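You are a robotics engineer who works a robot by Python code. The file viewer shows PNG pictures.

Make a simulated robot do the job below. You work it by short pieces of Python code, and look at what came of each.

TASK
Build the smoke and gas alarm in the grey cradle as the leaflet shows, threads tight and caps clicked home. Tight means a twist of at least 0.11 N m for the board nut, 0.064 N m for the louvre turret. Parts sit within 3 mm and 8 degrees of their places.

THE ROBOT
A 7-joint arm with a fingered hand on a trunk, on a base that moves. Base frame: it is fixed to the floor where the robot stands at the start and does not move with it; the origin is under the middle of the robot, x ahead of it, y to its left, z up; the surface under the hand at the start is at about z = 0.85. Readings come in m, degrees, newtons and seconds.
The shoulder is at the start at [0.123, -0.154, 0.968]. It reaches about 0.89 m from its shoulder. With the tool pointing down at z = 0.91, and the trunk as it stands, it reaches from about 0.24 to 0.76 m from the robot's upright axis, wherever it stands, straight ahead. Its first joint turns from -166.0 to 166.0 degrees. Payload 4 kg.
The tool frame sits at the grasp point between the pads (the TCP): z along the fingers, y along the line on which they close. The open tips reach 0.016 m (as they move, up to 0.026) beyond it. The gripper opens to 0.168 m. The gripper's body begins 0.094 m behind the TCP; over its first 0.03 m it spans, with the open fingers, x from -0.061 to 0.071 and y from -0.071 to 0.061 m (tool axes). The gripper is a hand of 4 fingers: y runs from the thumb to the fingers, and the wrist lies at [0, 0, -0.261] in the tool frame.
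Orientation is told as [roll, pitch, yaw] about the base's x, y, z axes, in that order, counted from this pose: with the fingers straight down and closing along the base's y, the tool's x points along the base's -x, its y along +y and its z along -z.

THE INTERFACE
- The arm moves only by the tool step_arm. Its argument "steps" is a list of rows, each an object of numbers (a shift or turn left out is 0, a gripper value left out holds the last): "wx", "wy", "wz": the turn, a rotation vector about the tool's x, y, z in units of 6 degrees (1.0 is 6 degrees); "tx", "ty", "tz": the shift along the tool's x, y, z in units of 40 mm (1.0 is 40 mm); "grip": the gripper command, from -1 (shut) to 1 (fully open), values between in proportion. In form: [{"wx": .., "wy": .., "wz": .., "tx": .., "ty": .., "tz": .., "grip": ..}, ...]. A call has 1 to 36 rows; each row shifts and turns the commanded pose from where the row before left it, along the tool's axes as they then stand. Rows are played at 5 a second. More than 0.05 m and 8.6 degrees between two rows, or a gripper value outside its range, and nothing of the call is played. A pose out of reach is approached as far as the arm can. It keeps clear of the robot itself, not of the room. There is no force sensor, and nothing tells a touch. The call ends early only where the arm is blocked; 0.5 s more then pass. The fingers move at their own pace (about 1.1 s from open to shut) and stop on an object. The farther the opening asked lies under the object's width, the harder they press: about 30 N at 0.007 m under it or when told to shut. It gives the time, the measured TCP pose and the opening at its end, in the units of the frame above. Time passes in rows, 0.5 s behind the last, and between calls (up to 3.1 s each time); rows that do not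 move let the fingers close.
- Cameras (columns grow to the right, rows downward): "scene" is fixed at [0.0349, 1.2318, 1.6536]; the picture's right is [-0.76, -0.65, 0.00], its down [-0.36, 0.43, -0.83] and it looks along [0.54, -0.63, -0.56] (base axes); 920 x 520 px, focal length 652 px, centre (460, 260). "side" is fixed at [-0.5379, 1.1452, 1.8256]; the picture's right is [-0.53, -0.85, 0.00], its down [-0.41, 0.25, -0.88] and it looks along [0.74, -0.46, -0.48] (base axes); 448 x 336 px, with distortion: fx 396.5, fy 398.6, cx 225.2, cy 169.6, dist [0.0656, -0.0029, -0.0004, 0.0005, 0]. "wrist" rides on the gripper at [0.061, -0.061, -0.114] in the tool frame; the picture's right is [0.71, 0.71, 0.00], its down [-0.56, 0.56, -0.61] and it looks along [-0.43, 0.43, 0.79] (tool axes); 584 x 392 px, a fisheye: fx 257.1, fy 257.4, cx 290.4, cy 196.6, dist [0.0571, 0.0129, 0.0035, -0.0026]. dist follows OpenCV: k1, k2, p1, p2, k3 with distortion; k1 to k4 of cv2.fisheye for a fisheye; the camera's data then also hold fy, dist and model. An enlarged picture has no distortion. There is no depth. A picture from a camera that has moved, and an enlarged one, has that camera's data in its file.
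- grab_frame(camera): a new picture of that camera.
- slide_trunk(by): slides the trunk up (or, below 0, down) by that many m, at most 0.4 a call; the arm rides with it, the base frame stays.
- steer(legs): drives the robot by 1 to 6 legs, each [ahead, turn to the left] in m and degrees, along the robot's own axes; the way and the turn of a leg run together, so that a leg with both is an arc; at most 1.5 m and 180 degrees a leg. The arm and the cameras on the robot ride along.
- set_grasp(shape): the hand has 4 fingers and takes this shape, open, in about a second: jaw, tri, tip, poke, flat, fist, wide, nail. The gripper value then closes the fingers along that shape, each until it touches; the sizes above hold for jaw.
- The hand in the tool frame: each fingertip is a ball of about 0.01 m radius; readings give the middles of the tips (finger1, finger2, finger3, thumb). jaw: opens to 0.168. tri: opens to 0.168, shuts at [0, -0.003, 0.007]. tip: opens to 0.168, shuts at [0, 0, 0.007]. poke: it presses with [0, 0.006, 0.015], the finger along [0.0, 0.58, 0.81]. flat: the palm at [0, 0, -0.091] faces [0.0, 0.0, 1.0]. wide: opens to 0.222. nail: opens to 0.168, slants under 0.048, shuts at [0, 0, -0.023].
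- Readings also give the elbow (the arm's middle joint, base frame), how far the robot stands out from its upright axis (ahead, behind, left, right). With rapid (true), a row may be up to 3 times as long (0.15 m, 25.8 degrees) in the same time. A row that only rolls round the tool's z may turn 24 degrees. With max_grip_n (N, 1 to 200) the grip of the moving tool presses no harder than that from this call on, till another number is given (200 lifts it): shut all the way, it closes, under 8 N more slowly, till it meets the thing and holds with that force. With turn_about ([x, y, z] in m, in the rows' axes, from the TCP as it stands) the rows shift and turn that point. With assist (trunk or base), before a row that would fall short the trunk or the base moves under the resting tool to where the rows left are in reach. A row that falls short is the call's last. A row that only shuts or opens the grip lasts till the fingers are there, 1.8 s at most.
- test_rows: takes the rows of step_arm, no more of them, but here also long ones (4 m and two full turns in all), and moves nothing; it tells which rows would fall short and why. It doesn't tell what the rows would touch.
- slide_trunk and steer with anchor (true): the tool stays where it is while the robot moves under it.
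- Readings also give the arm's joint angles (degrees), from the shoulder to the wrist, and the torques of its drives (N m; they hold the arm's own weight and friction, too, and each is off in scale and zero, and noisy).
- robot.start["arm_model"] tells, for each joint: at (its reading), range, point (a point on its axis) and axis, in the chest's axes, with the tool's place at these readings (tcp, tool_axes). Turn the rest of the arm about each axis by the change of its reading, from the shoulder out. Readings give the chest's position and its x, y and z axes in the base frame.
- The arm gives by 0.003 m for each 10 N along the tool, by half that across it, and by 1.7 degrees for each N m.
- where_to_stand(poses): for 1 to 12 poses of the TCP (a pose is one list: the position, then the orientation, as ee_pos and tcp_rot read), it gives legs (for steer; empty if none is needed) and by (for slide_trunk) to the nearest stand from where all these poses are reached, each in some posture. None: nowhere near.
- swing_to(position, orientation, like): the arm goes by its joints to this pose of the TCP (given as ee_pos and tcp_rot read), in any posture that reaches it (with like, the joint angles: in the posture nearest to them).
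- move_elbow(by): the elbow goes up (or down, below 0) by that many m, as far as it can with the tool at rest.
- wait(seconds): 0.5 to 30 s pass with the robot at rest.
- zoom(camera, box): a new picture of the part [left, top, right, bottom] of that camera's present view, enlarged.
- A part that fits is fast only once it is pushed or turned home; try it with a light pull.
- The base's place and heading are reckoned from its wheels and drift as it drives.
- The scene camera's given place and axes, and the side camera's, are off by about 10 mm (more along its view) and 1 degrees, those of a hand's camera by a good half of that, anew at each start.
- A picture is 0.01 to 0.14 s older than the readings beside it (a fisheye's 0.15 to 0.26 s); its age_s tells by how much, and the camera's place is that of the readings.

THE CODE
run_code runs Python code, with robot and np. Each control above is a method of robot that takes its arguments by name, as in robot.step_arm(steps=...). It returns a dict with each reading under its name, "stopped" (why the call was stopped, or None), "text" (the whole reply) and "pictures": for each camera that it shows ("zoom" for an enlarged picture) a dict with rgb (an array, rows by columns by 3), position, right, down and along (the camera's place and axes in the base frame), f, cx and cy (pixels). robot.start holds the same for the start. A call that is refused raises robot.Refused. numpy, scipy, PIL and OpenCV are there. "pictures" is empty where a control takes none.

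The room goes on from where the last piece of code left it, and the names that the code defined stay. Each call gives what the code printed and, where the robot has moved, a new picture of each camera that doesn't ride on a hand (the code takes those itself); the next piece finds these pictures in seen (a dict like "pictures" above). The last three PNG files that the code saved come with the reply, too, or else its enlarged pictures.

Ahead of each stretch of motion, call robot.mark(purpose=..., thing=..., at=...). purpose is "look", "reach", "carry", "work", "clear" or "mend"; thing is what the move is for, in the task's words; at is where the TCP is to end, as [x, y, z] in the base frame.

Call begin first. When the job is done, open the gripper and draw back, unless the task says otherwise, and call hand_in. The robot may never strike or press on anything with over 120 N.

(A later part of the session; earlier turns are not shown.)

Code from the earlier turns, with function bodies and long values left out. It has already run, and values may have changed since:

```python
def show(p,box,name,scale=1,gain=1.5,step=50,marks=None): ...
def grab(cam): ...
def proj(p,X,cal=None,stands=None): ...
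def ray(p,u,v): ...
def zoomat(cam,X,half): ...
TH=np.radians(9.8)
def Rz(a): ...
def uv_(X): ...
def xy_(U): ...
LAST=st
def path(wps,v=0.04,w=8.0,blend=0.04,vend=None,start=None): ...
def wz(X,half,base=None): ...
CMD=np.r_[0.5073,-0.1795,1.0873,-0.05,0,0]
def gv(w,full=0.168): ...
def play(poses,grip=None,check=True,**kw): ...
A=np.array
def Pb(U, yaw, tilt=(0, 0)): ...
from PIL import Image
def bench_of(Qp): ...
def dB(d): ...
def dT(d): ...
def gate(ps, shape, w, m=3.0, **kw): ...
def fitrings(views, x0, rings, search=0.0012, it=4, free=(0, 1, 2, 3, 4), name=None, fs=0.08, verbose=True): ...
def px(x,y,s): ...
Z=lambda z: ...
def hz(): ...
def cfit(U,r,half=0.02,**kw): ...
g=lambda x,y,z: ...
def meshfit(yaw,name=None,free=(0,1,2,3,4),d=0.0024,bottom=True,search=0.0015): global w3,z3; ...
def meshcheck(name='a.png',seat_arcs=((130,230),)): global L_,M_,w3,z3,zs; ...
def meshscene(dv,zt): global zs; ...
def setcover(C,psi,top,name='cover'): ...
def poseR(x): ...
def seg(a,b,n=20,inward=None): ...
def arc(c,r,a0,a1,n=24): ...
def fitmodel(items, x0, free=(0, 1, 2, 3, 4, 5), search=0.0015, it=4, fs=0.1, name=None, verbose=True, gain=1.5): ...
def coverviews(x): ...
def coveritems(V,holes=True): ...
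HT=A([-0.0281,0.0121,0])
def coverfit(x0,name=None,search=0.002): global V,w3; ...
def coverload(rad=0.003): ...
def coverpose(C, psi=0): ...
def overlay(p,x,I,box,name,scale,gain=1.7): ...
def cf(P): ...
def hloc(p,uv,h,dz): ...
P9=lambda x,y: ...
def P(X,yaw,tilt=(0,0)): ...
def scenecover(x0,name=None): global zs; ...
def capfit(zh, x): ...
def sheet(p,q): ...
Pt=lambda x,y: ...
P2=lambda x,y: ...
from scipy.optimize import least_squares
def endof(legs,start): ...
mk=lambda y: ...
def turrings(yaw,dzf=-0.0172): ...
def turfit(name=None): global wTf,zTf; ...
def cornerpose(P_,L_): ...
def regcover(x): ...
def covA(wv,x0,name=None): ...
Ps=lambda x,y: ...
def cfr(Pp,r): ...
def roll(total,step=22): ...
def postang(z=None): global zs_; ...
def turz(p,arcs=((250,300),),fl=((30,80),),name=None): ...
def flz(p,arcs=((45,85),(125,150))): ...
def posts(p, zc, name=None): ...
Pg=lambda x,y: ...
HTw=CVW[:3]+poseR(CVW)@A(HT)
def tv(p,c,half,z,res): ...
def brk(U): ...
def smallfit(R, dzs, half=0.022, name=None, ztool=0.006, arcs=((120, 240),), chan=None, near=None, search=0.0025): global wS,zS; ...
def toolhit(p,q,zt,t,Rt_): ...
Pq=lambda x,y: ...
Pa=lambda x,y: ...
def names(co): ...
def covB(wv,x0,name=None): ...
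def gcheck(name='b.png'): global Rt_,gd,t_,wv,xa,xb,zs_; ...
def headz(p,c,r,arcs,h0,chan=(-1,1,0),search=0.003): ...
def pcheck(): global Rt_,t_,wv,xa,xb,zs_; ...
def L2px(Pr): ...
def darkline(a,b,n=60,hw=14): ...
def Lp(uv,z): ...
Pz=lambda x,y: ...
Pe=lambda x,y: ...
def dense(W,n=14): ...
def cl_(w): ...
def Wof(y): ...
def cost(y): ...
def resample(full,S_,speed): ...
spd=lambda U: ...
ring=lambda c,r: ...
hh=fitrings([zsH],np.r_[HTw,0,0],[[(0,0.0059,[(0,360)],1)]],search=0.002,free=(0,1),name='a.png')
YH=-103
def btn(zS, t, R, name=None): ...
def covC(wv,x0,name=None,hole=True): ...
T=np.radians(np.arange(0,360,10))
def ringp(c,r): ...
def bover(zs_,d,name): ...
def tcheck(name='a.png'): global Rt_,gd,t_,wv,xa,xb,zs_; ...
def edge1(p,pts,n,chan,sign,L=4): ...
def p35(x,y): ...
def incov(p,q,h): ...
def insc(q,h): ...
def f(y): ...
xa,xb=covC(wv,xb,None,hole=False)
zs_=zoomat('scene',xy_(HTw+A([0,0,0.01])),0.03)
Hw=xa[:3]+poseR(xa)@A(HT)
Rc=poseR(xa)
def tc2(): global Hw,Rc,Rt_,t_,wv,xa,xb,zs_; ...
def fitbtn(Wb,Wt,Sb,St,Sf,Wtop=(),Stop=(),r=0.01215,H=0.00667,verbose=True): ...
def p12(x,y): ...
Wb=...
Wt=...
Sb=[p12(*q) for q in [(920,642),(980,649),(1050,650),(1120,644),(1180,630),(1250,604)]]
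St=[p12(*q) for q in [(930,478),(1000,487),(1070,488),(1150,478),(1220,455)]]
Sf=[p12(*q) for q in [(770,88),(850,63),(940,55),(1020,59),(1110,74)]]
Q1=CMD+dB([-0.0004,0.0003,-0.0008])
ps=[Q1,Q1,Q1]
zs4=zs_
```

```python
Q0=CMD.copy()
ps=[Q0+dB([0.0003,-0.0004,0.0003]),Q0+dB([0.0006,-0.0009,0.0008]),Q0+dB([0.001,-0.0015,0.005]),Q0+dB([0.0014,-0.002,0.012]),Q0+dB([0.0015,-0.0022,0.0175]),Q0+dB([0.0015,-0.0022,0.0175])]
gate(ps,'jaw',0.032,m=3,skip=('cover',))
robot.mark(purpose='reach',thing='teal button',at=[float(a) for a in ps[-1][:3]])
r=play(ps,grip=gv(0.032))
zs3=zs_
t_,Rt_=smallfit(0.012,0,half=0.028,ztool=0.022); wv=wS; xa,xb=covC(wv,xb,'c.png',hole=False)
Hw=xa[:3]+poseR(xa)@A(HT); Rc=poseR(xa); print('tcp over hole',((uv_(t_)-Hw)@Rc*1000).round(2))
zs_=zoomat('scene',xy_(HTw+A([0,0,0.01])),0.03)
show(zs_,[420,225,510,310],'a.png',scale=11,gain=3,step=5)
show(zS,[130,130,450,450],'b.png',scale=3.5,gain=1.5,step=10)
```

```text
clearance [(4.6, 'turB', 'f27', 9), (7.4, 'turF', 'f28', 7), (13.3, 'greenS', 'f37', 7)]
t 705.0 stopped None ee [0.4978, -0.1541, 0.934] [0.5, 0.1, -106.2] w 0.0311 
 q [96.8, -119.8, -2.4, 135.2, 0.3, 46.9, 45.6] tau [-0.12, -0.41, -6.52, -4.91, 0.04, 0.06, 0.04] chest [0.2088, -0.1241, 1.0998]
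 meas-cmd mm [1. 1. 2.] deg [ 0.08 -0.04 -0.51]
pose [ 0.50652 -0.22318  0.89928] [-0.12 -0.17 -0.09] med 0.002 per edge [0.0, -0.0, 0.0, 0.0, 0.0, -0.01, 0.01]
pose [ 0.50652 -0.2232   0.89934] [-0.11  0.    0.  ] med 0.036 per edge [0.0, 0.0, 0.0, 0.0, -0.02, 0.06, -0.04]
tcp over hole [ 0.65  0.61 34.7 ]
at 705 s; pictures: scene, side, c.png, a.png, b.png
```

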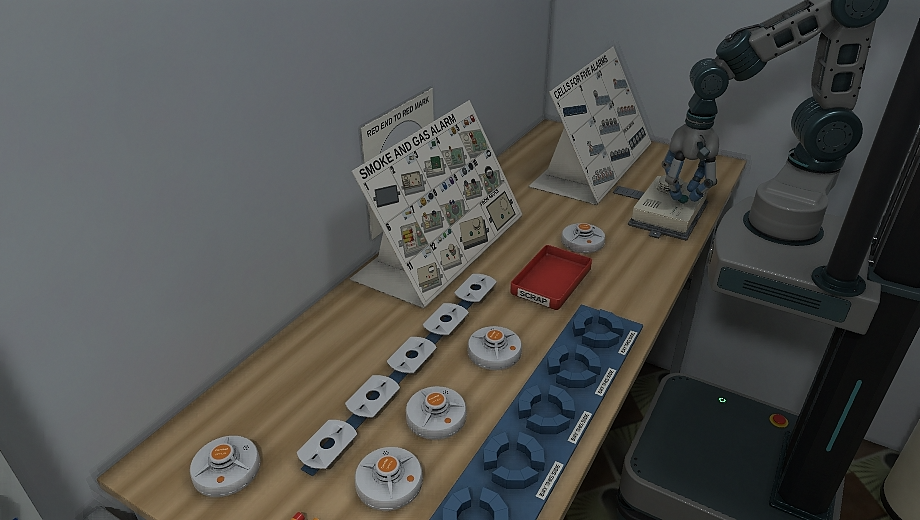

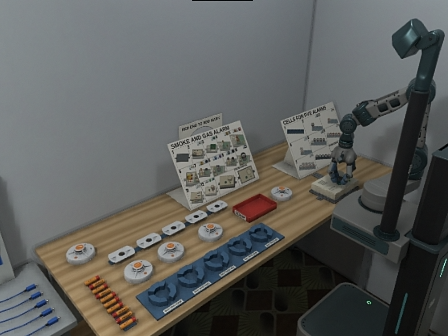

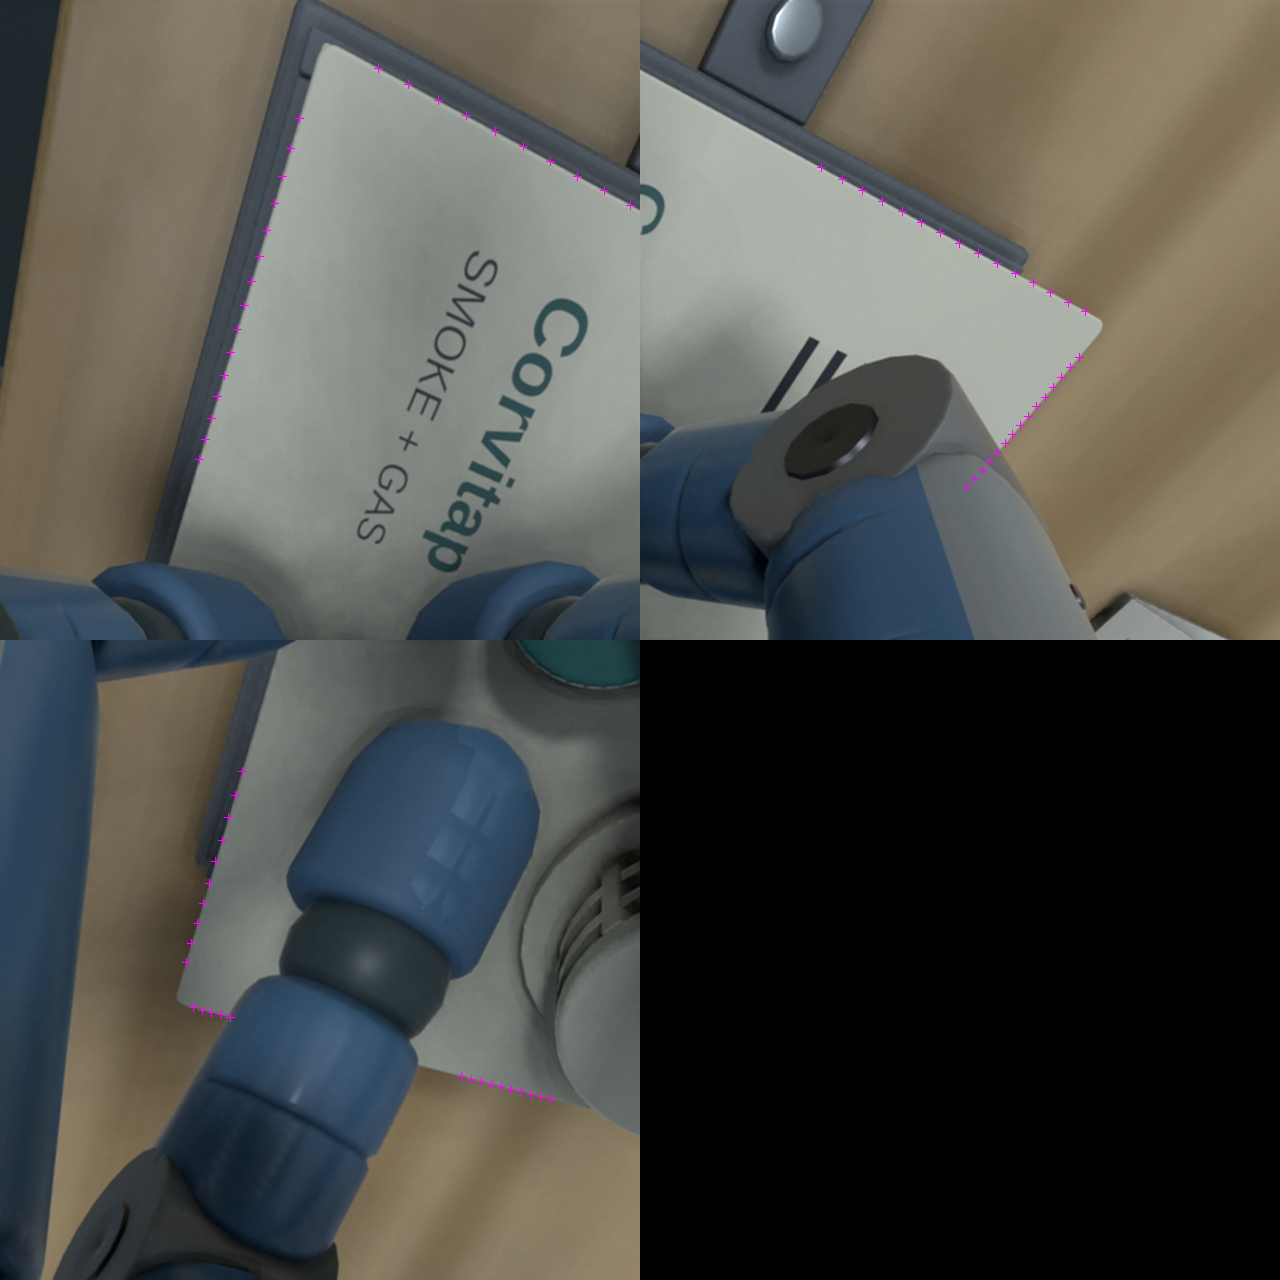

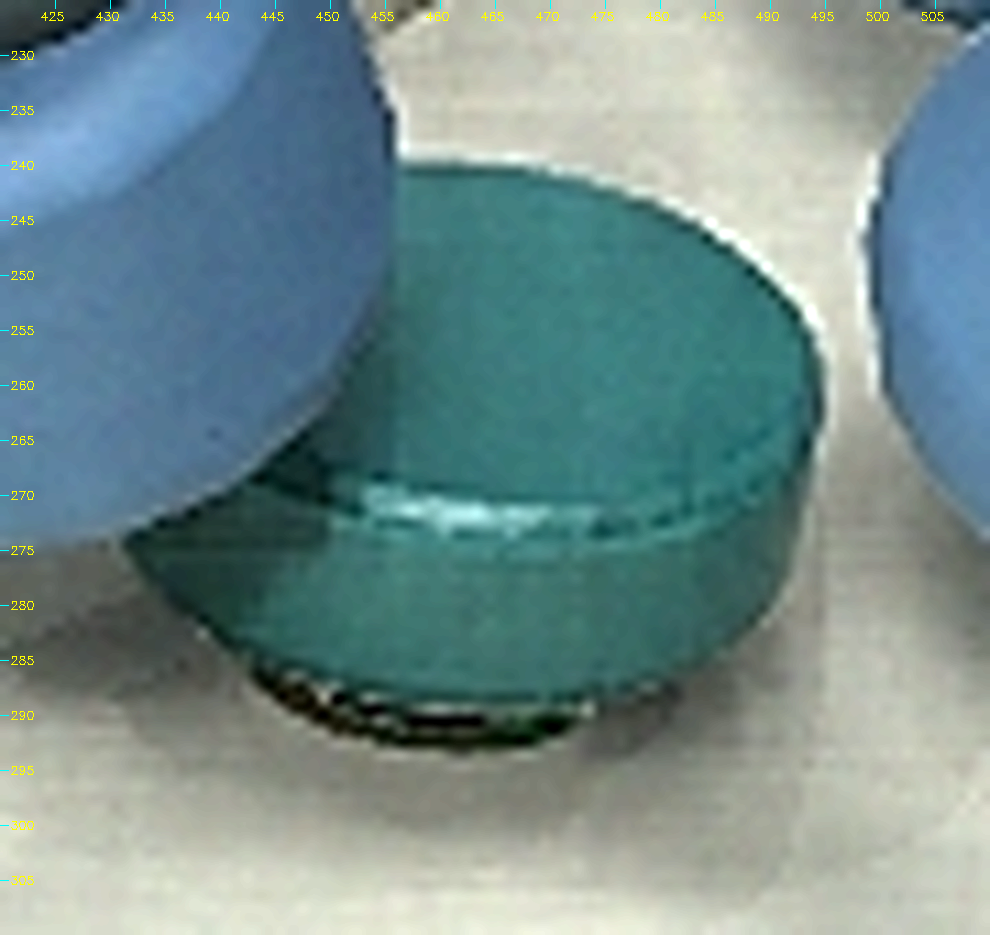

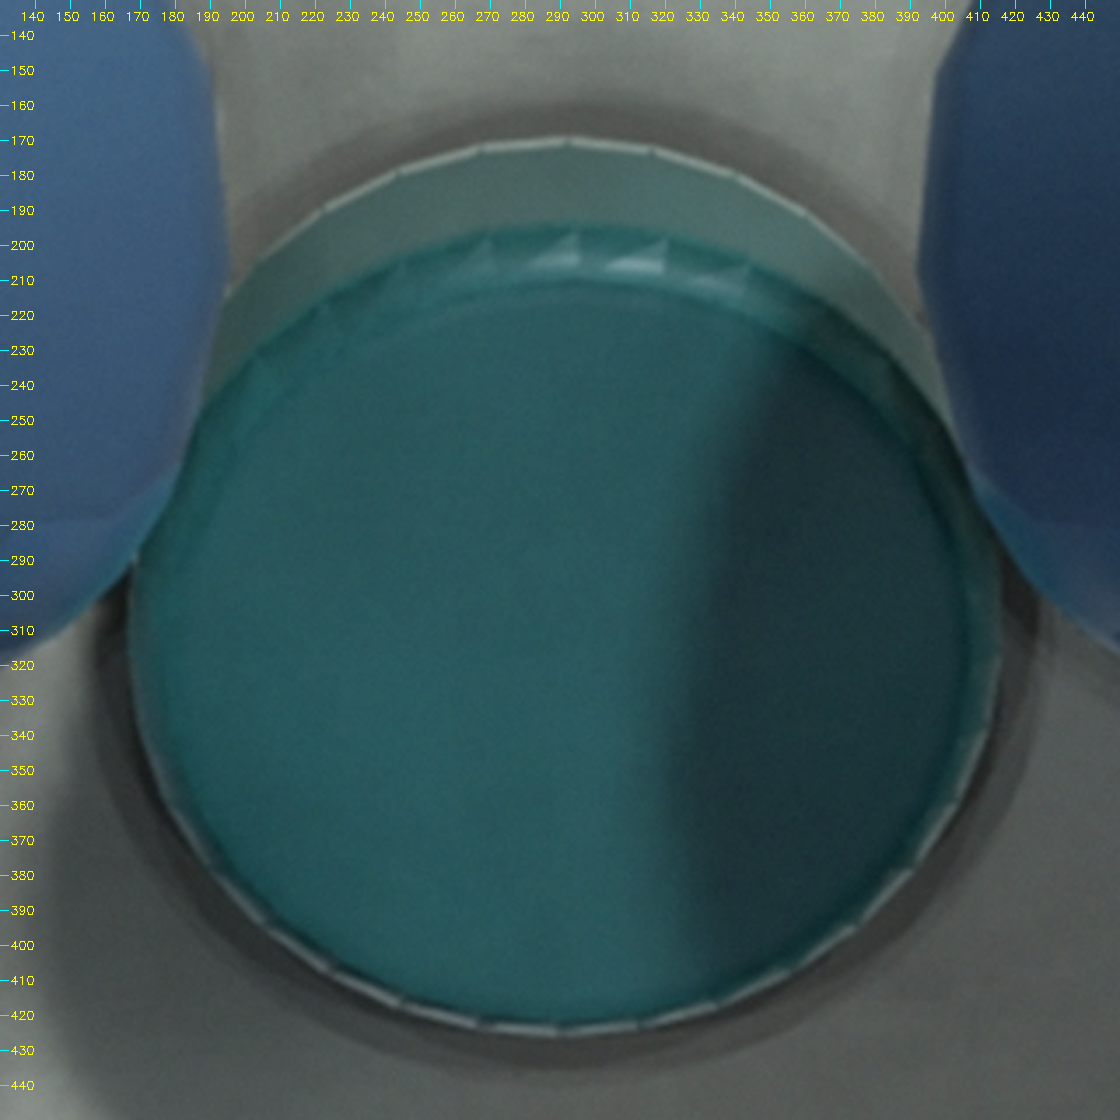

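```python
def p35(x,y): return A([(x+.5)/3.5-.5+130,(y+.5)/3.5-.5+130])
def p11(x,y): return A([(x+.5)/11-.5+420,(y+.5)/11-.5+225])
Wb=[p35(*q) for q in [(322,208),(398,171),(480,146),(568,137),(654,146),(733,172),(806,211),(255,268),(870,268)]]
Wt=[p35(*q) for q in [(405,259),(490,232),(578,225),(667,237),(128,640),(137,720),(165,800),(205,868),(265,928),(332,974),(403,1007),(482,1028),(560,1035),(640,1029),(718,1009),(790,974),(858,929),(912,872),(957,808),(988,730),(1002,650)]]
Sb=[p11(*q) for q in [(130,550),(190,615),(280,668),(370,694),(470,704),(560,701),(650,680),(730,640),(785,580)]]
St=[p11(*q) for q in [(350,533),(450,552),(560,558),(660,543),(750,503),(825,375)]]
Sf=[p11(*q) for q in [(410,166),(500,165),(600,180),(700,222),(780,285)]]
for r_ in (0.012,0.01215,0.0123):
    yb=fitbtn(Wb,Wt,Sb,St,Sf,r=r_)
zz=[zoomat('scene',xy_(HTw+A([0,0,0.01])),0.03) for i in range(8)]
avg=np.mean([z_['rgb'].astype(float) for z_ in zz],0)
n=A([yb[3],yb[4],1]); n/=np.linalg.norm(n); e1=np.cross([0,1,0],n); e1/=np.linalg.norm(e1); e2=np.cross(n,e1)
ims=[]
for rs,L in ((0.0055,0.0053),):
    M=proj(zs_,(hh[:3]+yb[:3]-n*L+rs*(np.cos(T)[:,None]*e1+np.sin(T)[:,None]*e2))@Rz(TH).T)
    ims.append(show(avg,[435,278,485,300],None,scale=24,gain=5,step=5,marks=M))
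ims.append(show(avg,[435,278,485,300],None,scale=24,gain=8,step=5))
Image.fromarray(np.vstack(ims)).save('a.png')
```

```text
underside centre [0.34 0.32 6.61] tilt [-1.6  5.9] [ 0.01 -0.03  0.02  0.07  0.08  0.04  0.04 -0.13 -0.05 -0.22 -0.1  -0.07
 -0.09 -0.11 -0.07 -0.04  0.02 -0.04 -0.07 -0.06 -0.05 -0.03 -0.    0.01
 -0.04  0.02 -0.02  0.04  0.03  0.04 -0.44 -0.26 -0.04 -0.01 -0.07 -0.08
 -0.11 -0.05  0.16  0.2   0.16  0.2   0.16  0.07  0.22 -0.27 -0.11  0.07
  0.14  0.19]
underside centre [0.35 0.26 6.39] tilt [-1.   4.8] [-0.11 -0.14 -0.08 -0.03 -0.02 -0.07 -0.09 -0.27 -0.19 -0.19 -0.05 -0.02
 -0.06 -0.24 -0.21 -0.19 -0.11 -0.16 -0.17 -0.15 -0.12 -0.1  -0.07 -0.06
 -0.13 -0.08 -0.14 -0.08 -0.1  -0.09 -0.57 -0.37 -0.1  -0.04 -0.1  -0.11
 -0.17 -0.13  0.09  0.22  0.21  0.25  0.18  0.05  0.19 -0.17 -0.    0.17
  0.2   0.2 ]
underside centre [0.35 0.21 6.18] tilt [-0.3  3.7] [-0.23 -0.25 -0.19 -0.13 -0.13 -0.18 -0.21 -0.4  -0.32 -0.15 -0.01  0.02
 -0.02 -0.37 -0.35 -0.33 -0.25 -0.28 -0.27 -0.23 -0.19 -0.16 -0.13 -0.13
 -0.21 -0.18 -0.25 -0.21 -0.23 -0.22 -0.7  -0.49 -0.17 -0.08 -0.12 -0.14
 -0.22 -0.21  0.01  0.24  0.26  0.31  0.22  0.04  0.15 -0.07  0.11  0.27
  0.25  0.21]
at 705 s; pictures: a.png
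```

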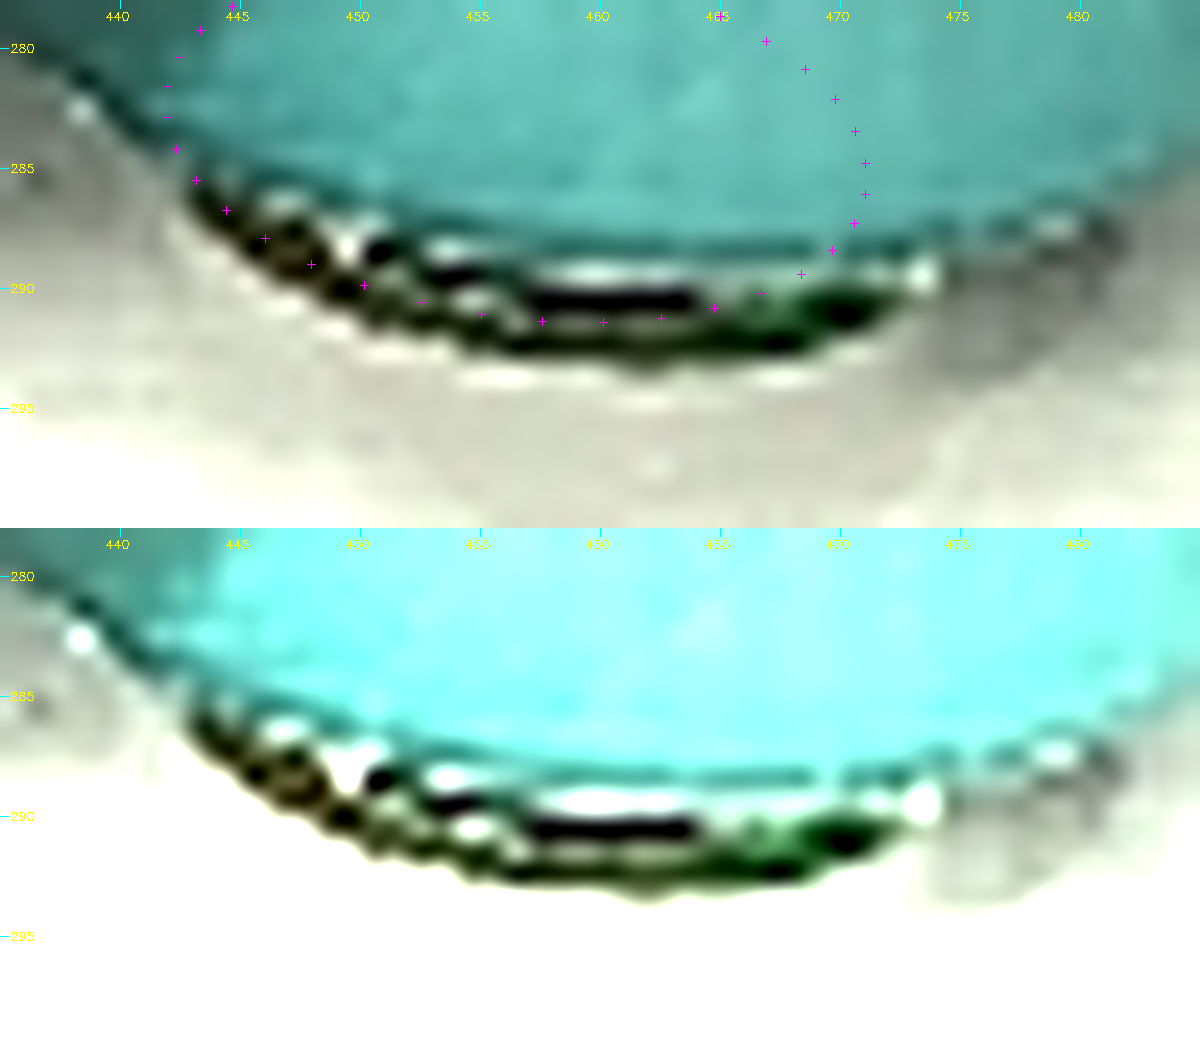

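```python
Q0=CMD.copy()
ps=[Q0]+[Q0+dB([-0.0003*min(1,k/3),0.0002*min(1,k/3),-0.0015*k]) for k in range(1,9)]; ps.append(ps[-1])
gate(ps,'jaw',0.0,m=5,skip=('cover',))
robot.mark(purpose='work',thing='teal button',at=[float(a) for a in ps[-1][:3]])
zs5=zs_
r=play(ps,grip=-1,max_grip_n=15)
t_,Rt_=smallfit(0.012,0,half=0.028,ztool=0.018); wv=wS; xa,xb=covC(wv,xb,None,hole=False)
Hw=xa[:3]+poseR(xa)@A(HT); Rc=poseR(xa); print('tcp over hole',((uv_(t_)-Hw)@Rc*1000).round(2),LAST['fingertips'])
zs_=zoomat('scene',xy_(HTw+A([0,0,0.01])),0.03)
Image.fromarray(np.hstack([show(z_,[420,225,505,315],None,scale=8,gain=3,step=5) for z_ in (zs5,zs_)])).save('a.png')
show(zS,[100,100,480,480],'b.png',scale=2.5,gain=1.8,step=10)
```

```text
clearance [(15.1, 'turB', 'f27', 35), (18.0, 'turF', 'f27', 35), (26.7, 'greenS', 'f37', 35)]
t 708.0 stopped None ee [0.4966, -0.1564, 0.925] [0.6, 0.0, -106.3] w 0.0 
 q [96.5, -119.5, -1.3, 136.0, 0.6, 44.9, 45.6] tau [-0.53, -0.6, -3.56, -2.37, -0.92, -0.08, -0.01] chest [0.2085, -0.1243, 1.0999]
 meas-cmd mm [ 0.2 -1.5  5. ] deg [-0.02 -0.17 -0.58]
pose [ 0.50728 -0.22236  0.89854] [-0.11 -0.11 -0.07] med 0.004 per edge [-0.0, -0.01, 0.0, -0.0, 0.43, 0.0, 0.01]
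pose [ 0.50727 -0.22237  0.8986 ] [-0.1  0.   0. ] med 0.032 per edge [0.0, 0.0, -0.01, 0.03, 0.2, 0.03, -0.04]
tcp over hole [ 0.91 -0.65 27.31] [[0.0116, -0.0001, 0.0086], [-0.0003, 0.0083, 0.0103], [-0.0117, -0.0001, 0.0079], [-0.0001, -0.0076, 0.0079]]
at 708 s; pictures: scene, side, a.png, b.png
```

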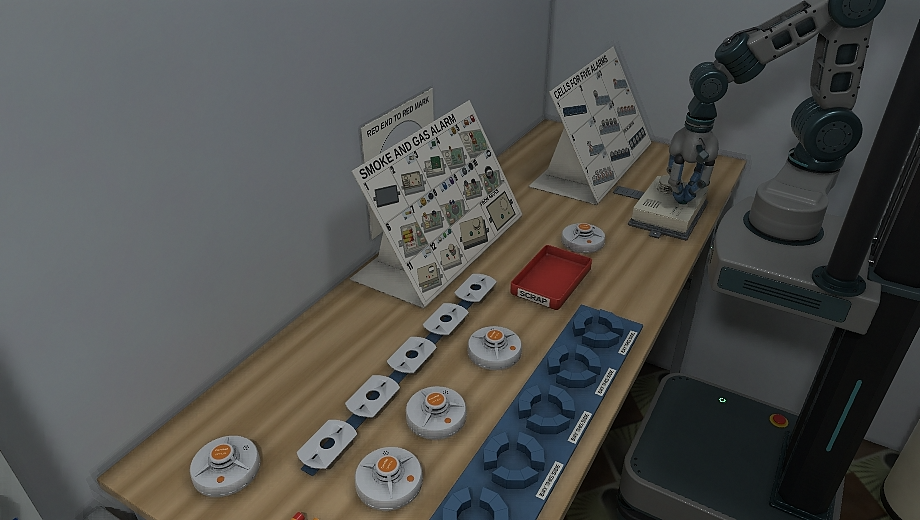

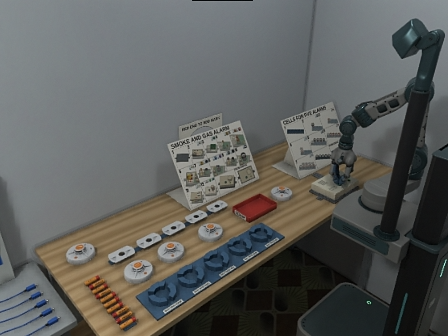

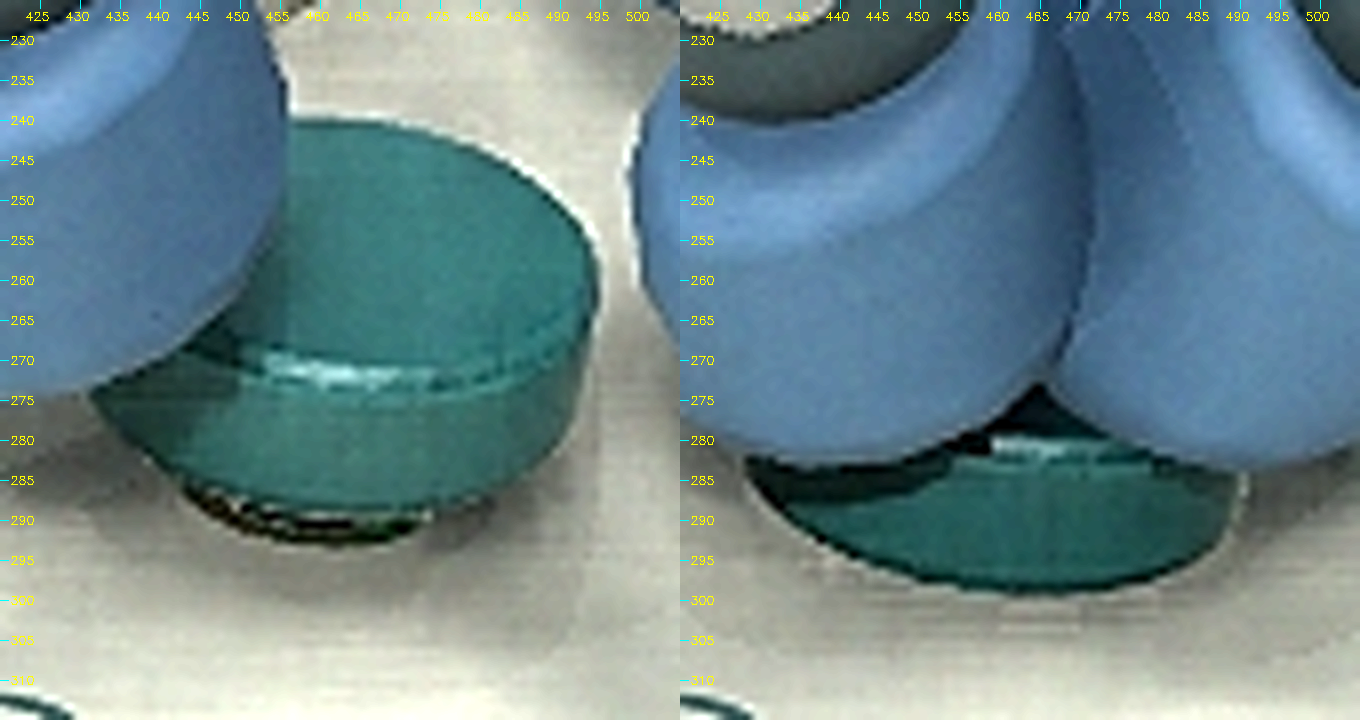

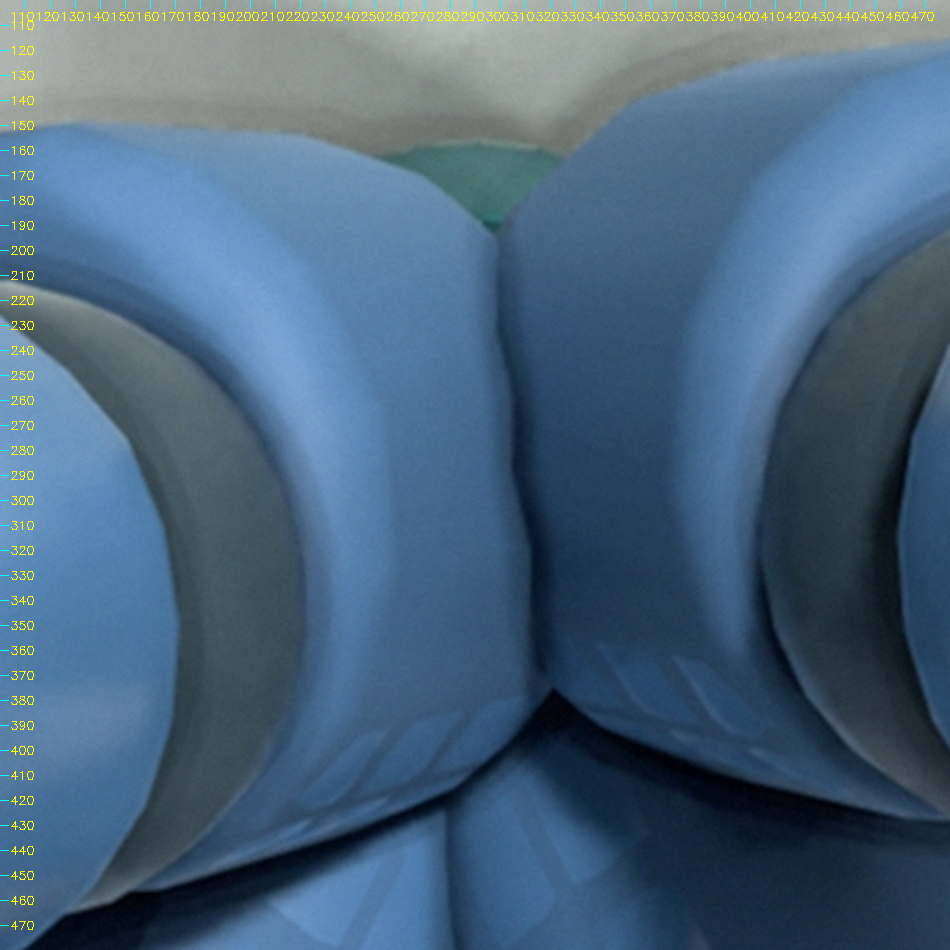

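```python
Q0=CMD.copy()
ps=[Q0+dB([-0.0002*k,0.0003*k,-0.0012*k]) for k in range(1,4)]; ps.append(ps[-1])
robot.mark(purpose='work',thing='teal button',at=[float(a) for a in ps[-1][:3]])
zs6=zs_
r=play(ps)
zs_=zoomat('scene',xy_(HTw+A([0,0,0.01])),0.03)
Image.fromarray(np.hstack([show(z_,[420,255,505,315],None,scale=8,gain=3,step=5) for z_ in (zs6,zs_)])).save('a.png')
for z_ in (zs6,zs_):
    a=fitrings([z_],np.r_[hh[:2],0.899,0,0],[[(0,0.012,[(60,140)],1)]],search=0.002,free=(2,),verbose=False); print('underside',round((a[2]-0.898)*1000,2))
```

```text
t 708.9 stopped None ee [0.4965, -0.1562, 0.9247] [0.7, -0.1, -106.4] w 0.0 
 q [96.4, -119.6, -1.3, 136.1, 0.8, 44.8, 45.8] tau [-1.31, -1.54, -1.57, -0.58, -1.48, -0.32, 0.0] chest [0.2076, -0.1251, 1.0984]
 meas-cmd mm [ 0.8 -2.1  8.3] deg [-0.12 -0.29 -0.64]
underside 0.94
underside 0.76
at 709 s; pictures: scene, side, a.png
```

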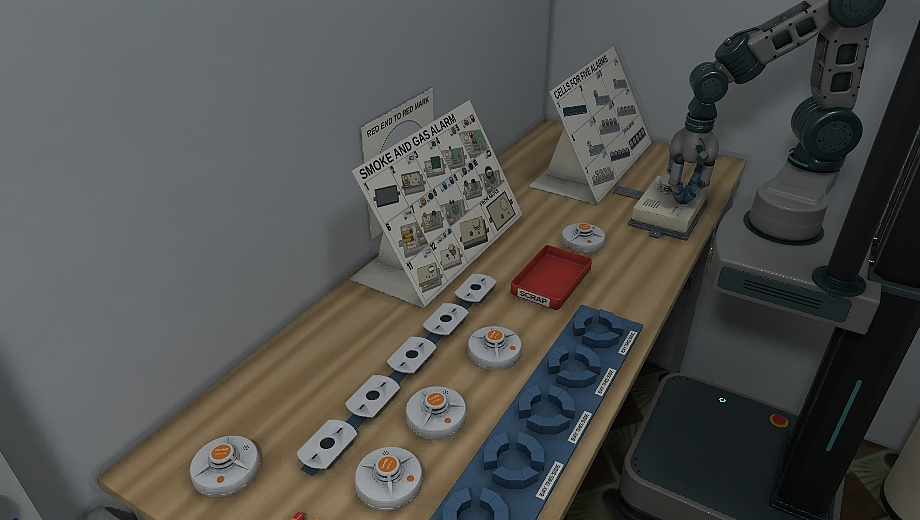

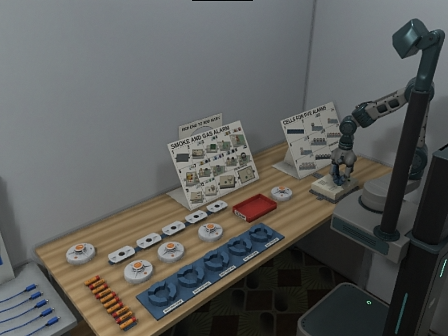

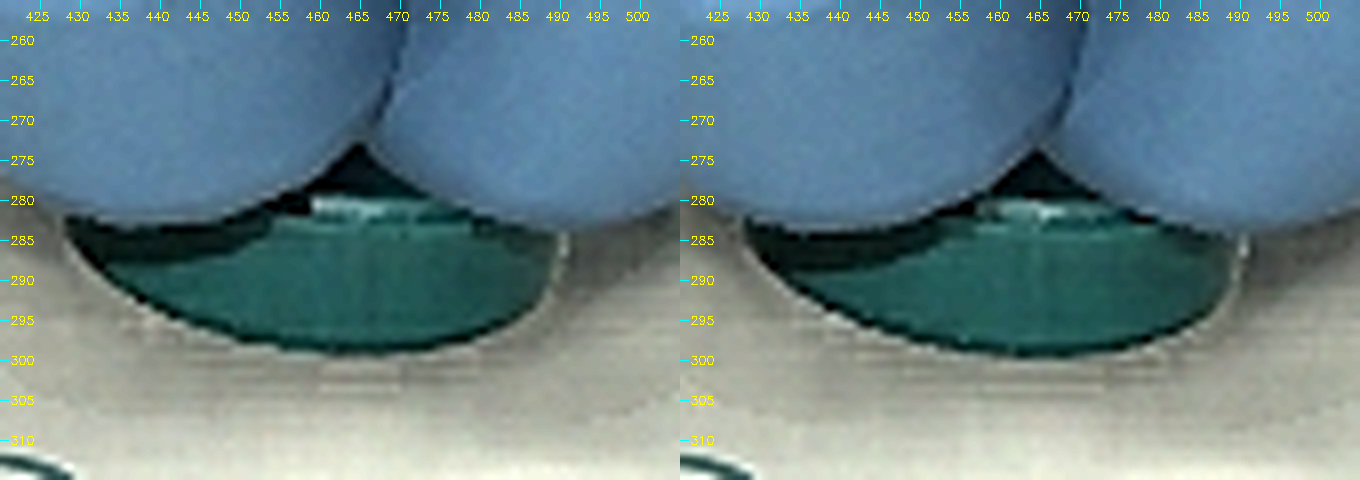

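```python
Q0=CMD.copy(); Qg=Q0+dB([-0.0002,-0.0005,-0.0016])
zs7=zs_
up=lambda h:Qg+dB([0,0,h])
ps=[up(0.006),up(0.011),up(0.0135),up(0.0135),up(0.010),up(0.005),up(0.0015),up(0.0),up(0.0)]
gs=[-1,-1,gv(0.015),gv(0.032),gv(0.032),gv(0.032),gv(0.032),gv(0.032),gv(0.032)]
gate(ps,'jaw',0.032,m=3,skip=('cover',))
robot.mark(purpose='reach',thing='teal button',at=[float(a) for a in Qg[:3]])
r=play(ps,grip=gs)
t_,Rt_=smallfit(0.012,0,half=0.028,ztool=0.008); wv=wS; xa,xb=covC(wv,xb,None,hole=False)
Hw=xa[:3]+poseR(xa)@A(HT); Rc=poseR(xa); print('tcp over hole',((uv_(t_)-Hw)@Rc*1000).round(2),LAST['fingertips'])
zs_=zoomat('scene',xy_(HTw+A([0,0,0.01])),0.03); zs8=zs_
show(zs_,[420,235,510,320],'a.png',scale=10,gain=3,step=5)
show(zS,[100,100,480,480],'b.png',scale=2.5,gain=1.8,step=10)
```

```text
clearance [(4.3, 'turB', 'f27', 27), (6.7, 'turF', 'f28', 31), (12.5, 'greenS', 'f37', 31)]
t 711.3 stopped None ee [0.496, -0.1539, 0.9167] [0.4, 0.1, -106.2] w 0.0305 
 q [96.0, -119.3, -0.2, 137.1, 0.3, 42.8, 46.0] tau [0.12, 0.03, -6.54, -4.54, -0.02, -0.02, 0.02] chest [0.2104, -0.1228, 1.0992]
 meas-cmd mm [0.4 0.7 1.9] deg [ 0.08 -0.02 -0.41]
pose [ 0.50737 -0.22202  0.89694] [-0.08 -0.17 -0.12] med 0.006 per edge [0.0, 0.01, 0.0, -0.0, -0.02, 0.47, 0.0]
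pose [ 0.50738 -0.22204  0.89702] [-0.07  0.    0.  ] med 0.037 per edge [0.04, 0.0, -0.0, 0.04, -0.04, 0.11, -0.07]
tcp over hole [-0.77  0.88 18.15] [[0.0247, 0.0001, 0.0068], [-0.0007, 0.0267, 0.0068], [-0.0252, 0.0005, 0.0066], [-0.0001, -0.0248, 0.0068]]
at 711 s; pictures: scene, side, a.png, b.png
```

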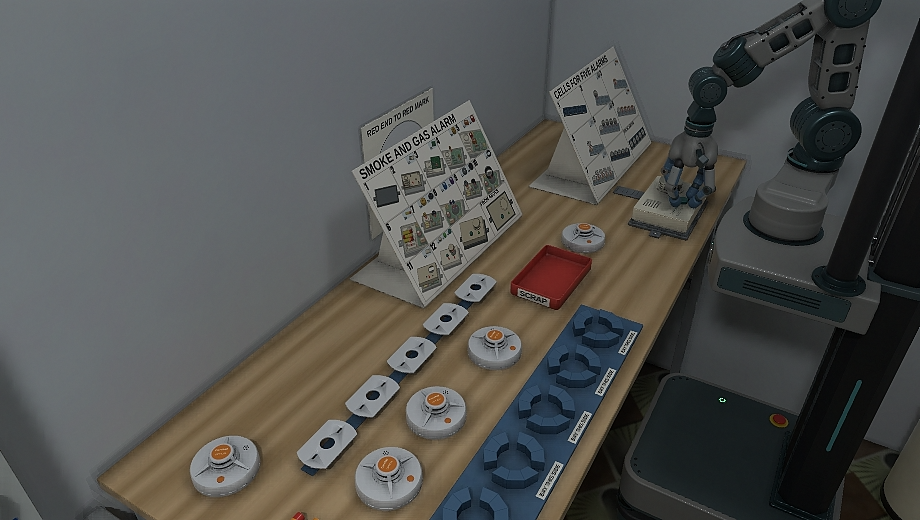

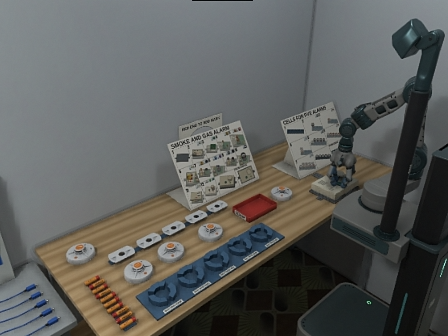

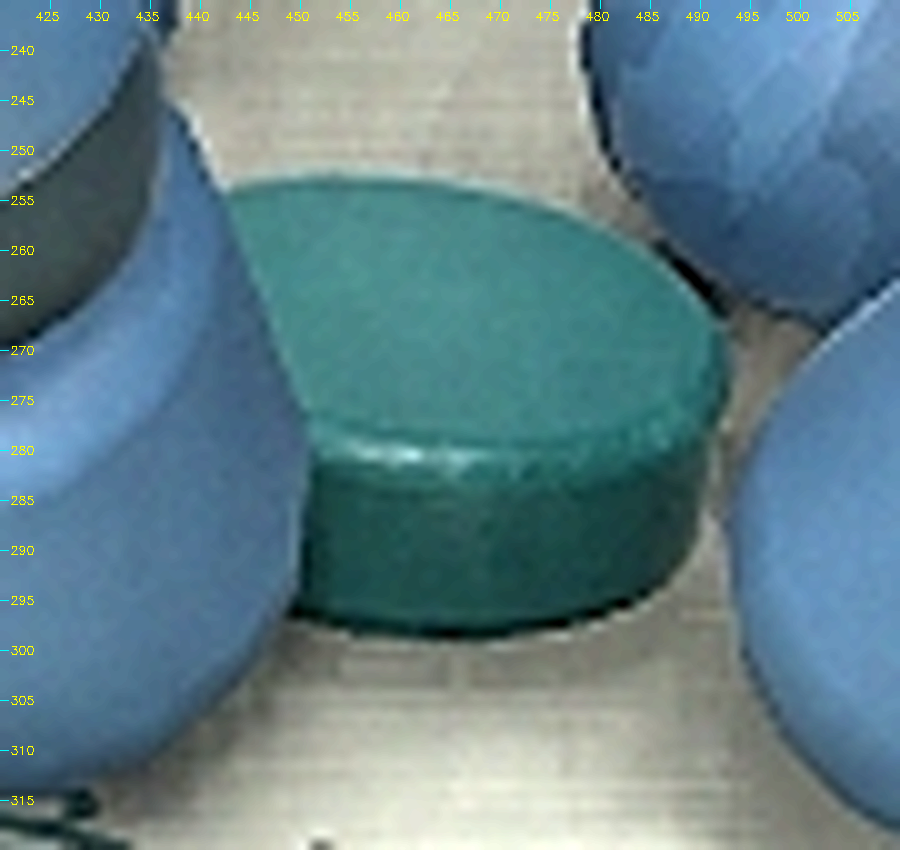

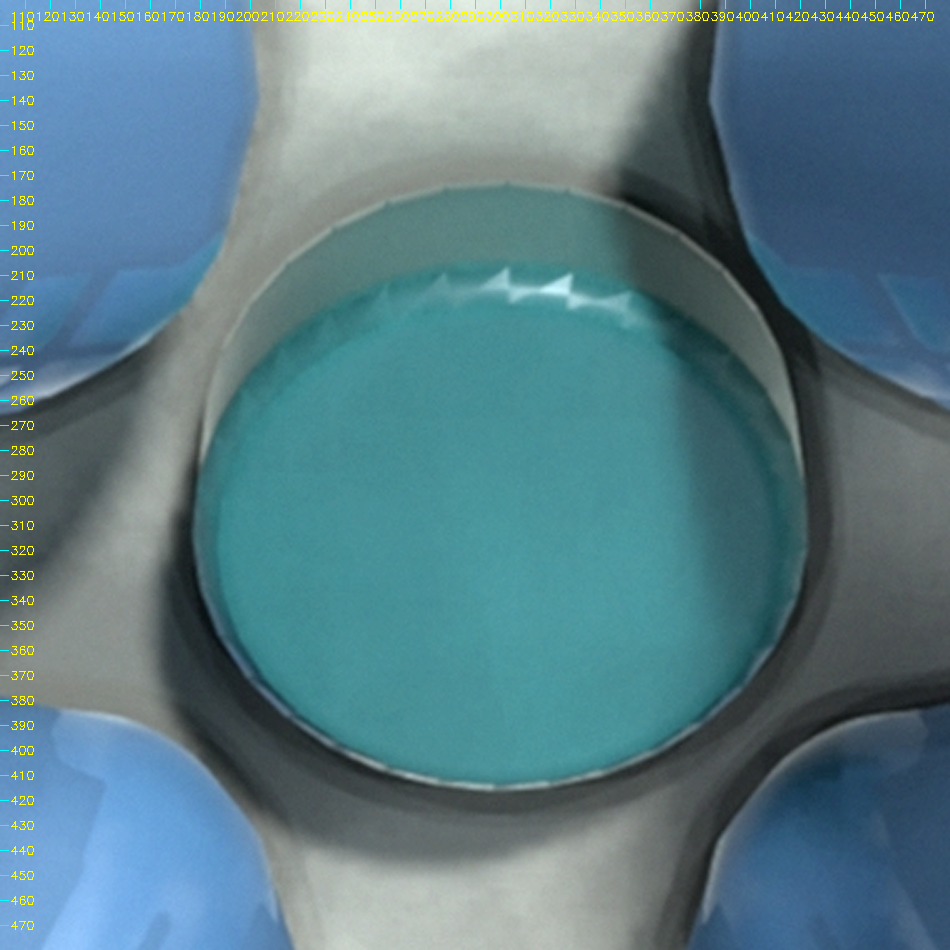

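```python
Qg=CMD+dB([0.0003,0,-0.0013])
robot.mark(purpose='work',thing='teal button',at=[float(a) for a in (Qg+dB([0,0,0.0035]))[:3]])
r=play([Qg,Qg,Qg,Qg],grip=[gv(0.032),gv(0.010),gv(0.010),gv(0.010)],max_grip_n=2)
print(LAST['fingertips'])
zs9=zoomat('scene',xy_(HTw+A([0,0,0.01])),0.03)
ps=[Qg+dB([0,0,h]) for h in (0.001,0.002,0.003,0.0035,0.0035)]
r=play(ps); print(LAST['fingertips'])
zs_=zoomat('scene',xy_(HTw+A([0,0,0.01])),0.03)
Image.fromarray(np.hstack([show(z_,[420,235,505,320],None,scale=8,gain=3,step=5) for z_ in (zs9,zs_)])).save('a.png')
for z_ in (zs8,zs9,zs_):
    a=fitrings([z_],np.r_[hh[:2],0.899,0,0],[[(0,0.012,[(98,118)],1)]],search=0.002,free=(2,),verbose=False); print('underside',round((a[2]-0.898)*1000,2))
t_,Rt_=smallfit(0.012,0,half=0.028,ztool=0.008); show(zS,[100,100,480,480],'b.png',scale=2.5,gain=1.8,step=0)
```

```text
t 712.3 stopped None ee [0.4966, -0.1536, 0.9144] [0.4, 0.1, -106.2] w 0.0227 
 q [95.9, -119.3, -0.1, 137.2, 0.4, 42.6, 46.0] tau [0.0, -0.6, -6.17, -4.12, -0.29, 0.04, 0.01] chest [0.2105, -0.1228, 1.0992]
 meas-cmd mm [0.7 1.  0.9] deg [ 0.08 -0.02 -0.41]
[[0.0191, -0.0005, 0.0072], [0.0005, 0.02, 0.0058], [-0.0201, 0.0006, 0.006], [0.0004, -0.0186, 0.0059]]
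t 713.4 stopped None ee [0.4969, -0.155, 0.9161] [0.4, 0.1, -106.2] w 0.0227 
 q [95.9, -119.2, -0.4, 137.0, 0.3, 43.1, 45.9] tau [0.47, -0.05, -6.26, -4.61, -0.14, 0.01, -0.02] chest [0.2104, -0.1228, 1.0992]
 meas-cmd mm [ 1.  -0.4 -0.9] deg [ 0.08 -0.02 -0.41]
[[0.0186, 0.0007, 0.0053], [-0.0001, 0.0186, 0.0055], [-0.0188, -0.0001, 0.006], [0.0004, -0.0186, 0.0059]]
underside 0.87
underside 0.9
underside 1.14
at 717 s; pictures: scene, side, a.png, b.png
```

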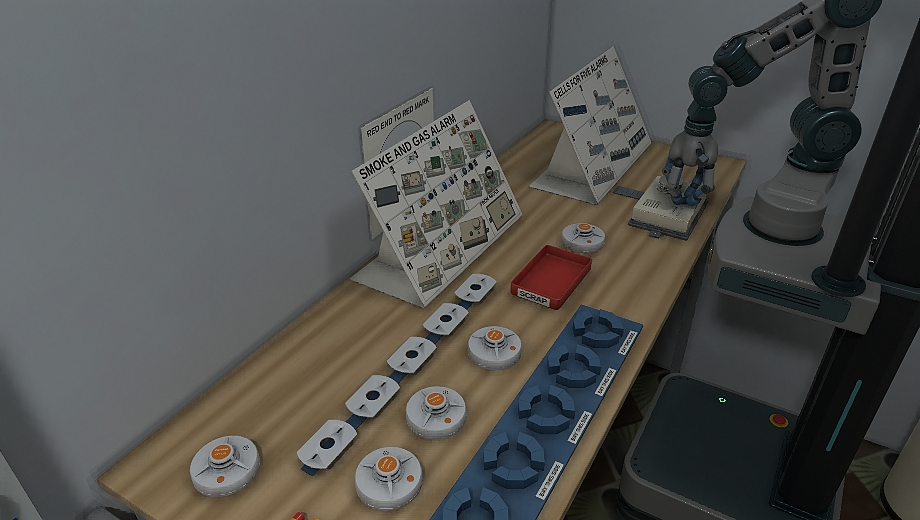

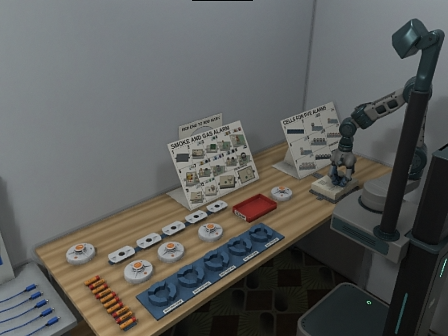

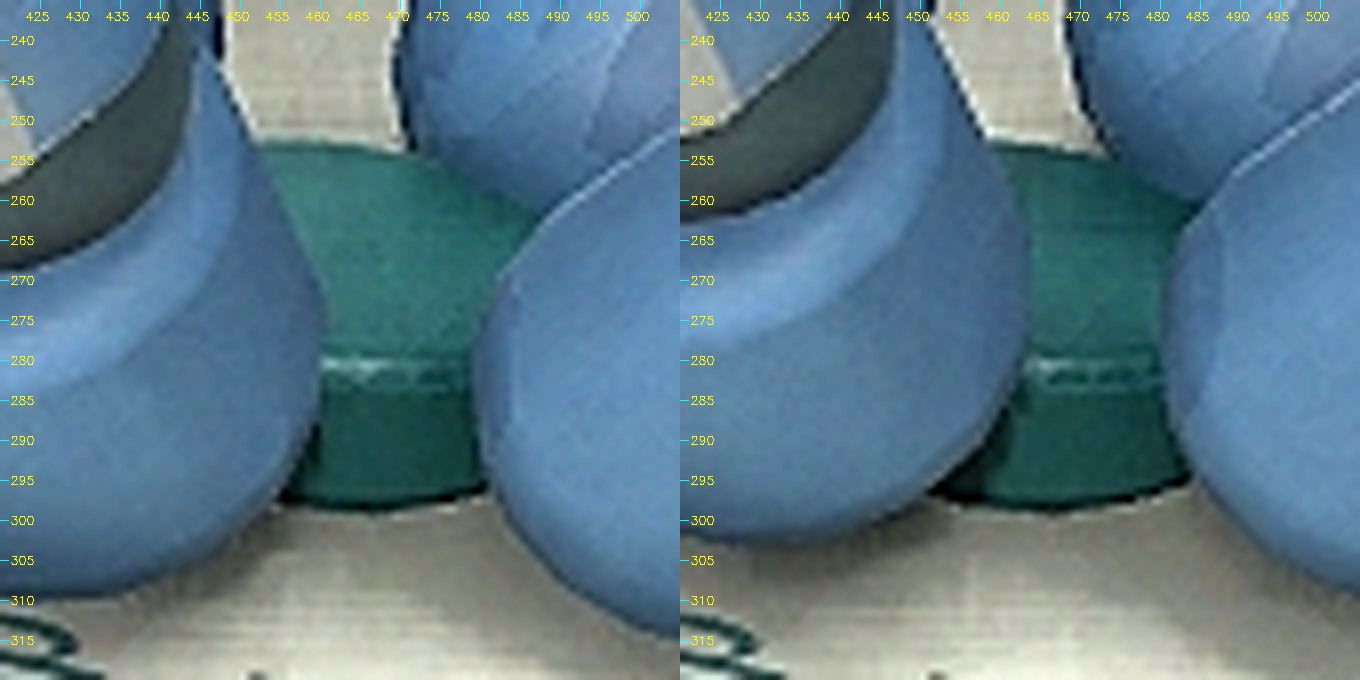

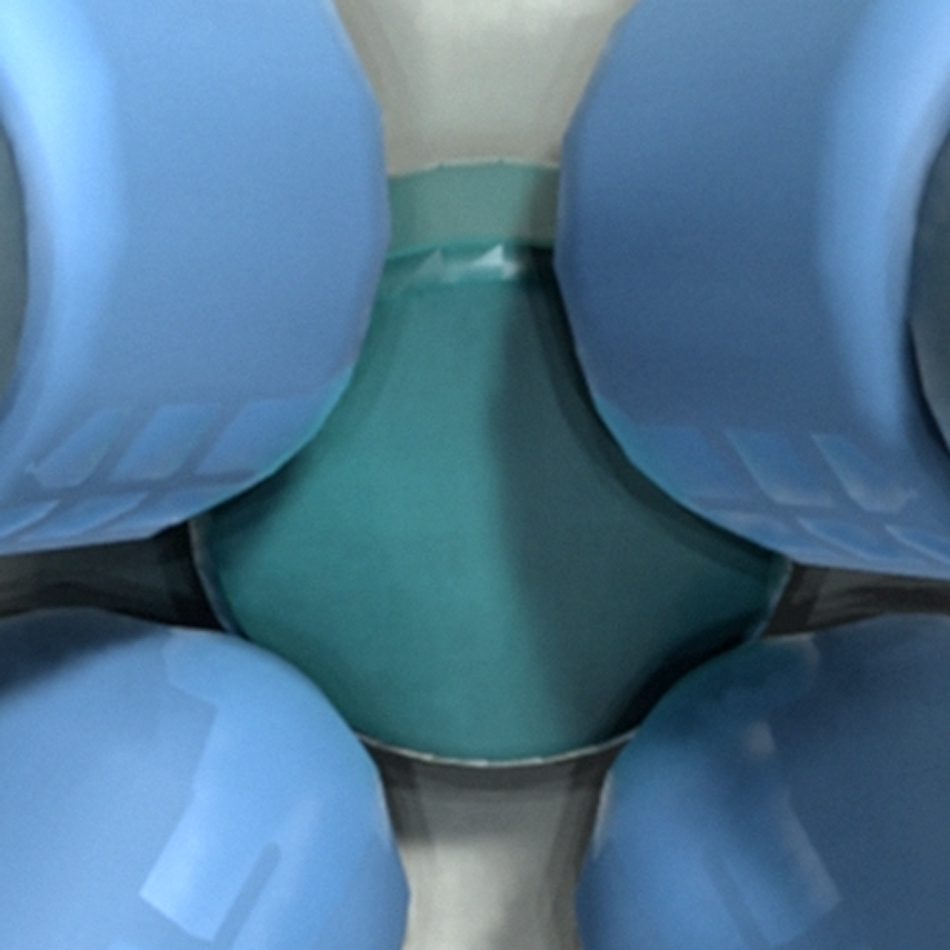

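```python
U0=bench_of(CMD)[0]
wps=[CMD+dB([0,0,0.045]),Pb([0.485,-0.15,1.05],YH+5)]
ps=[CMD+dB([0,0,0.0005])]+path(wps,v=0.028,w=6,blend=0.03,start=CMD+dB([0,0,0.0005]))
hs=A([bench_of(Q_)[0][2] for Q_ in ps]); ws=np.interp(hs,[0.935,0.96,1.03],[0.031,0.05,0.168]); print(hs.round(3),ws.round(3))
gate(ps,'jaw',ws,m=3,skip=('cover',))
robot.mark(purpose='clear',thing='teal button',at=[float(a) for a in ps[-1][:3]])
r=play(ps,grip=[gv(w_) for w_ in ws],max_grip_n=200)
zF=zoomat('scene',xy_(A([0.508,-0.2226,0.895])),0.03)
show(zF,[0,0,920,520],'a.png',scale=1.4,gain=1.8,step=0)
wF=grab('wrist'); zW=wz(xy_(A([0.508,-0.2226,0.898])),0.12,wF); show(zW,[0,0,2000,2000],'b.png',scale=1.6,gain=1.2,step=0)
show(wF,[0,0,2000,2000],'c.png',scale=1.6,gain=1.2,step=0)
```

```text
[0.917 0.927 0.946 0.969 0.99  1.01  1.029 1.043 1.05 ] [0.031 0.031 0.04  0.066 0.1   0.134 0.167 0.168 0.168]
clearance [(4.6, 'turB', 'f27', 0), (8.4, 'turF', 'f28', 0), (14.0, 'greenS', 'f37', 0)]
t 721.6 stopped None ee [0.4934, -0.0933, 1.0519] [0.2, 0.0, -101.3] w 0.1679 
 q [82.5, -121.0, -13.2, 120.2, 0.5, 72.8, 56.0] tau [0.51, 0.12, -5.06, -6.1, -0.15, 0.0, -0.01] chest [0.2105, -0.1227, 1.099]
 meas-cmd mm [-1.2  0.2  1.9] deg [-0.02 -0.04 -0.2 ]
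at 722 s; pictures: scene, side, a.png, b.png, c.png
```

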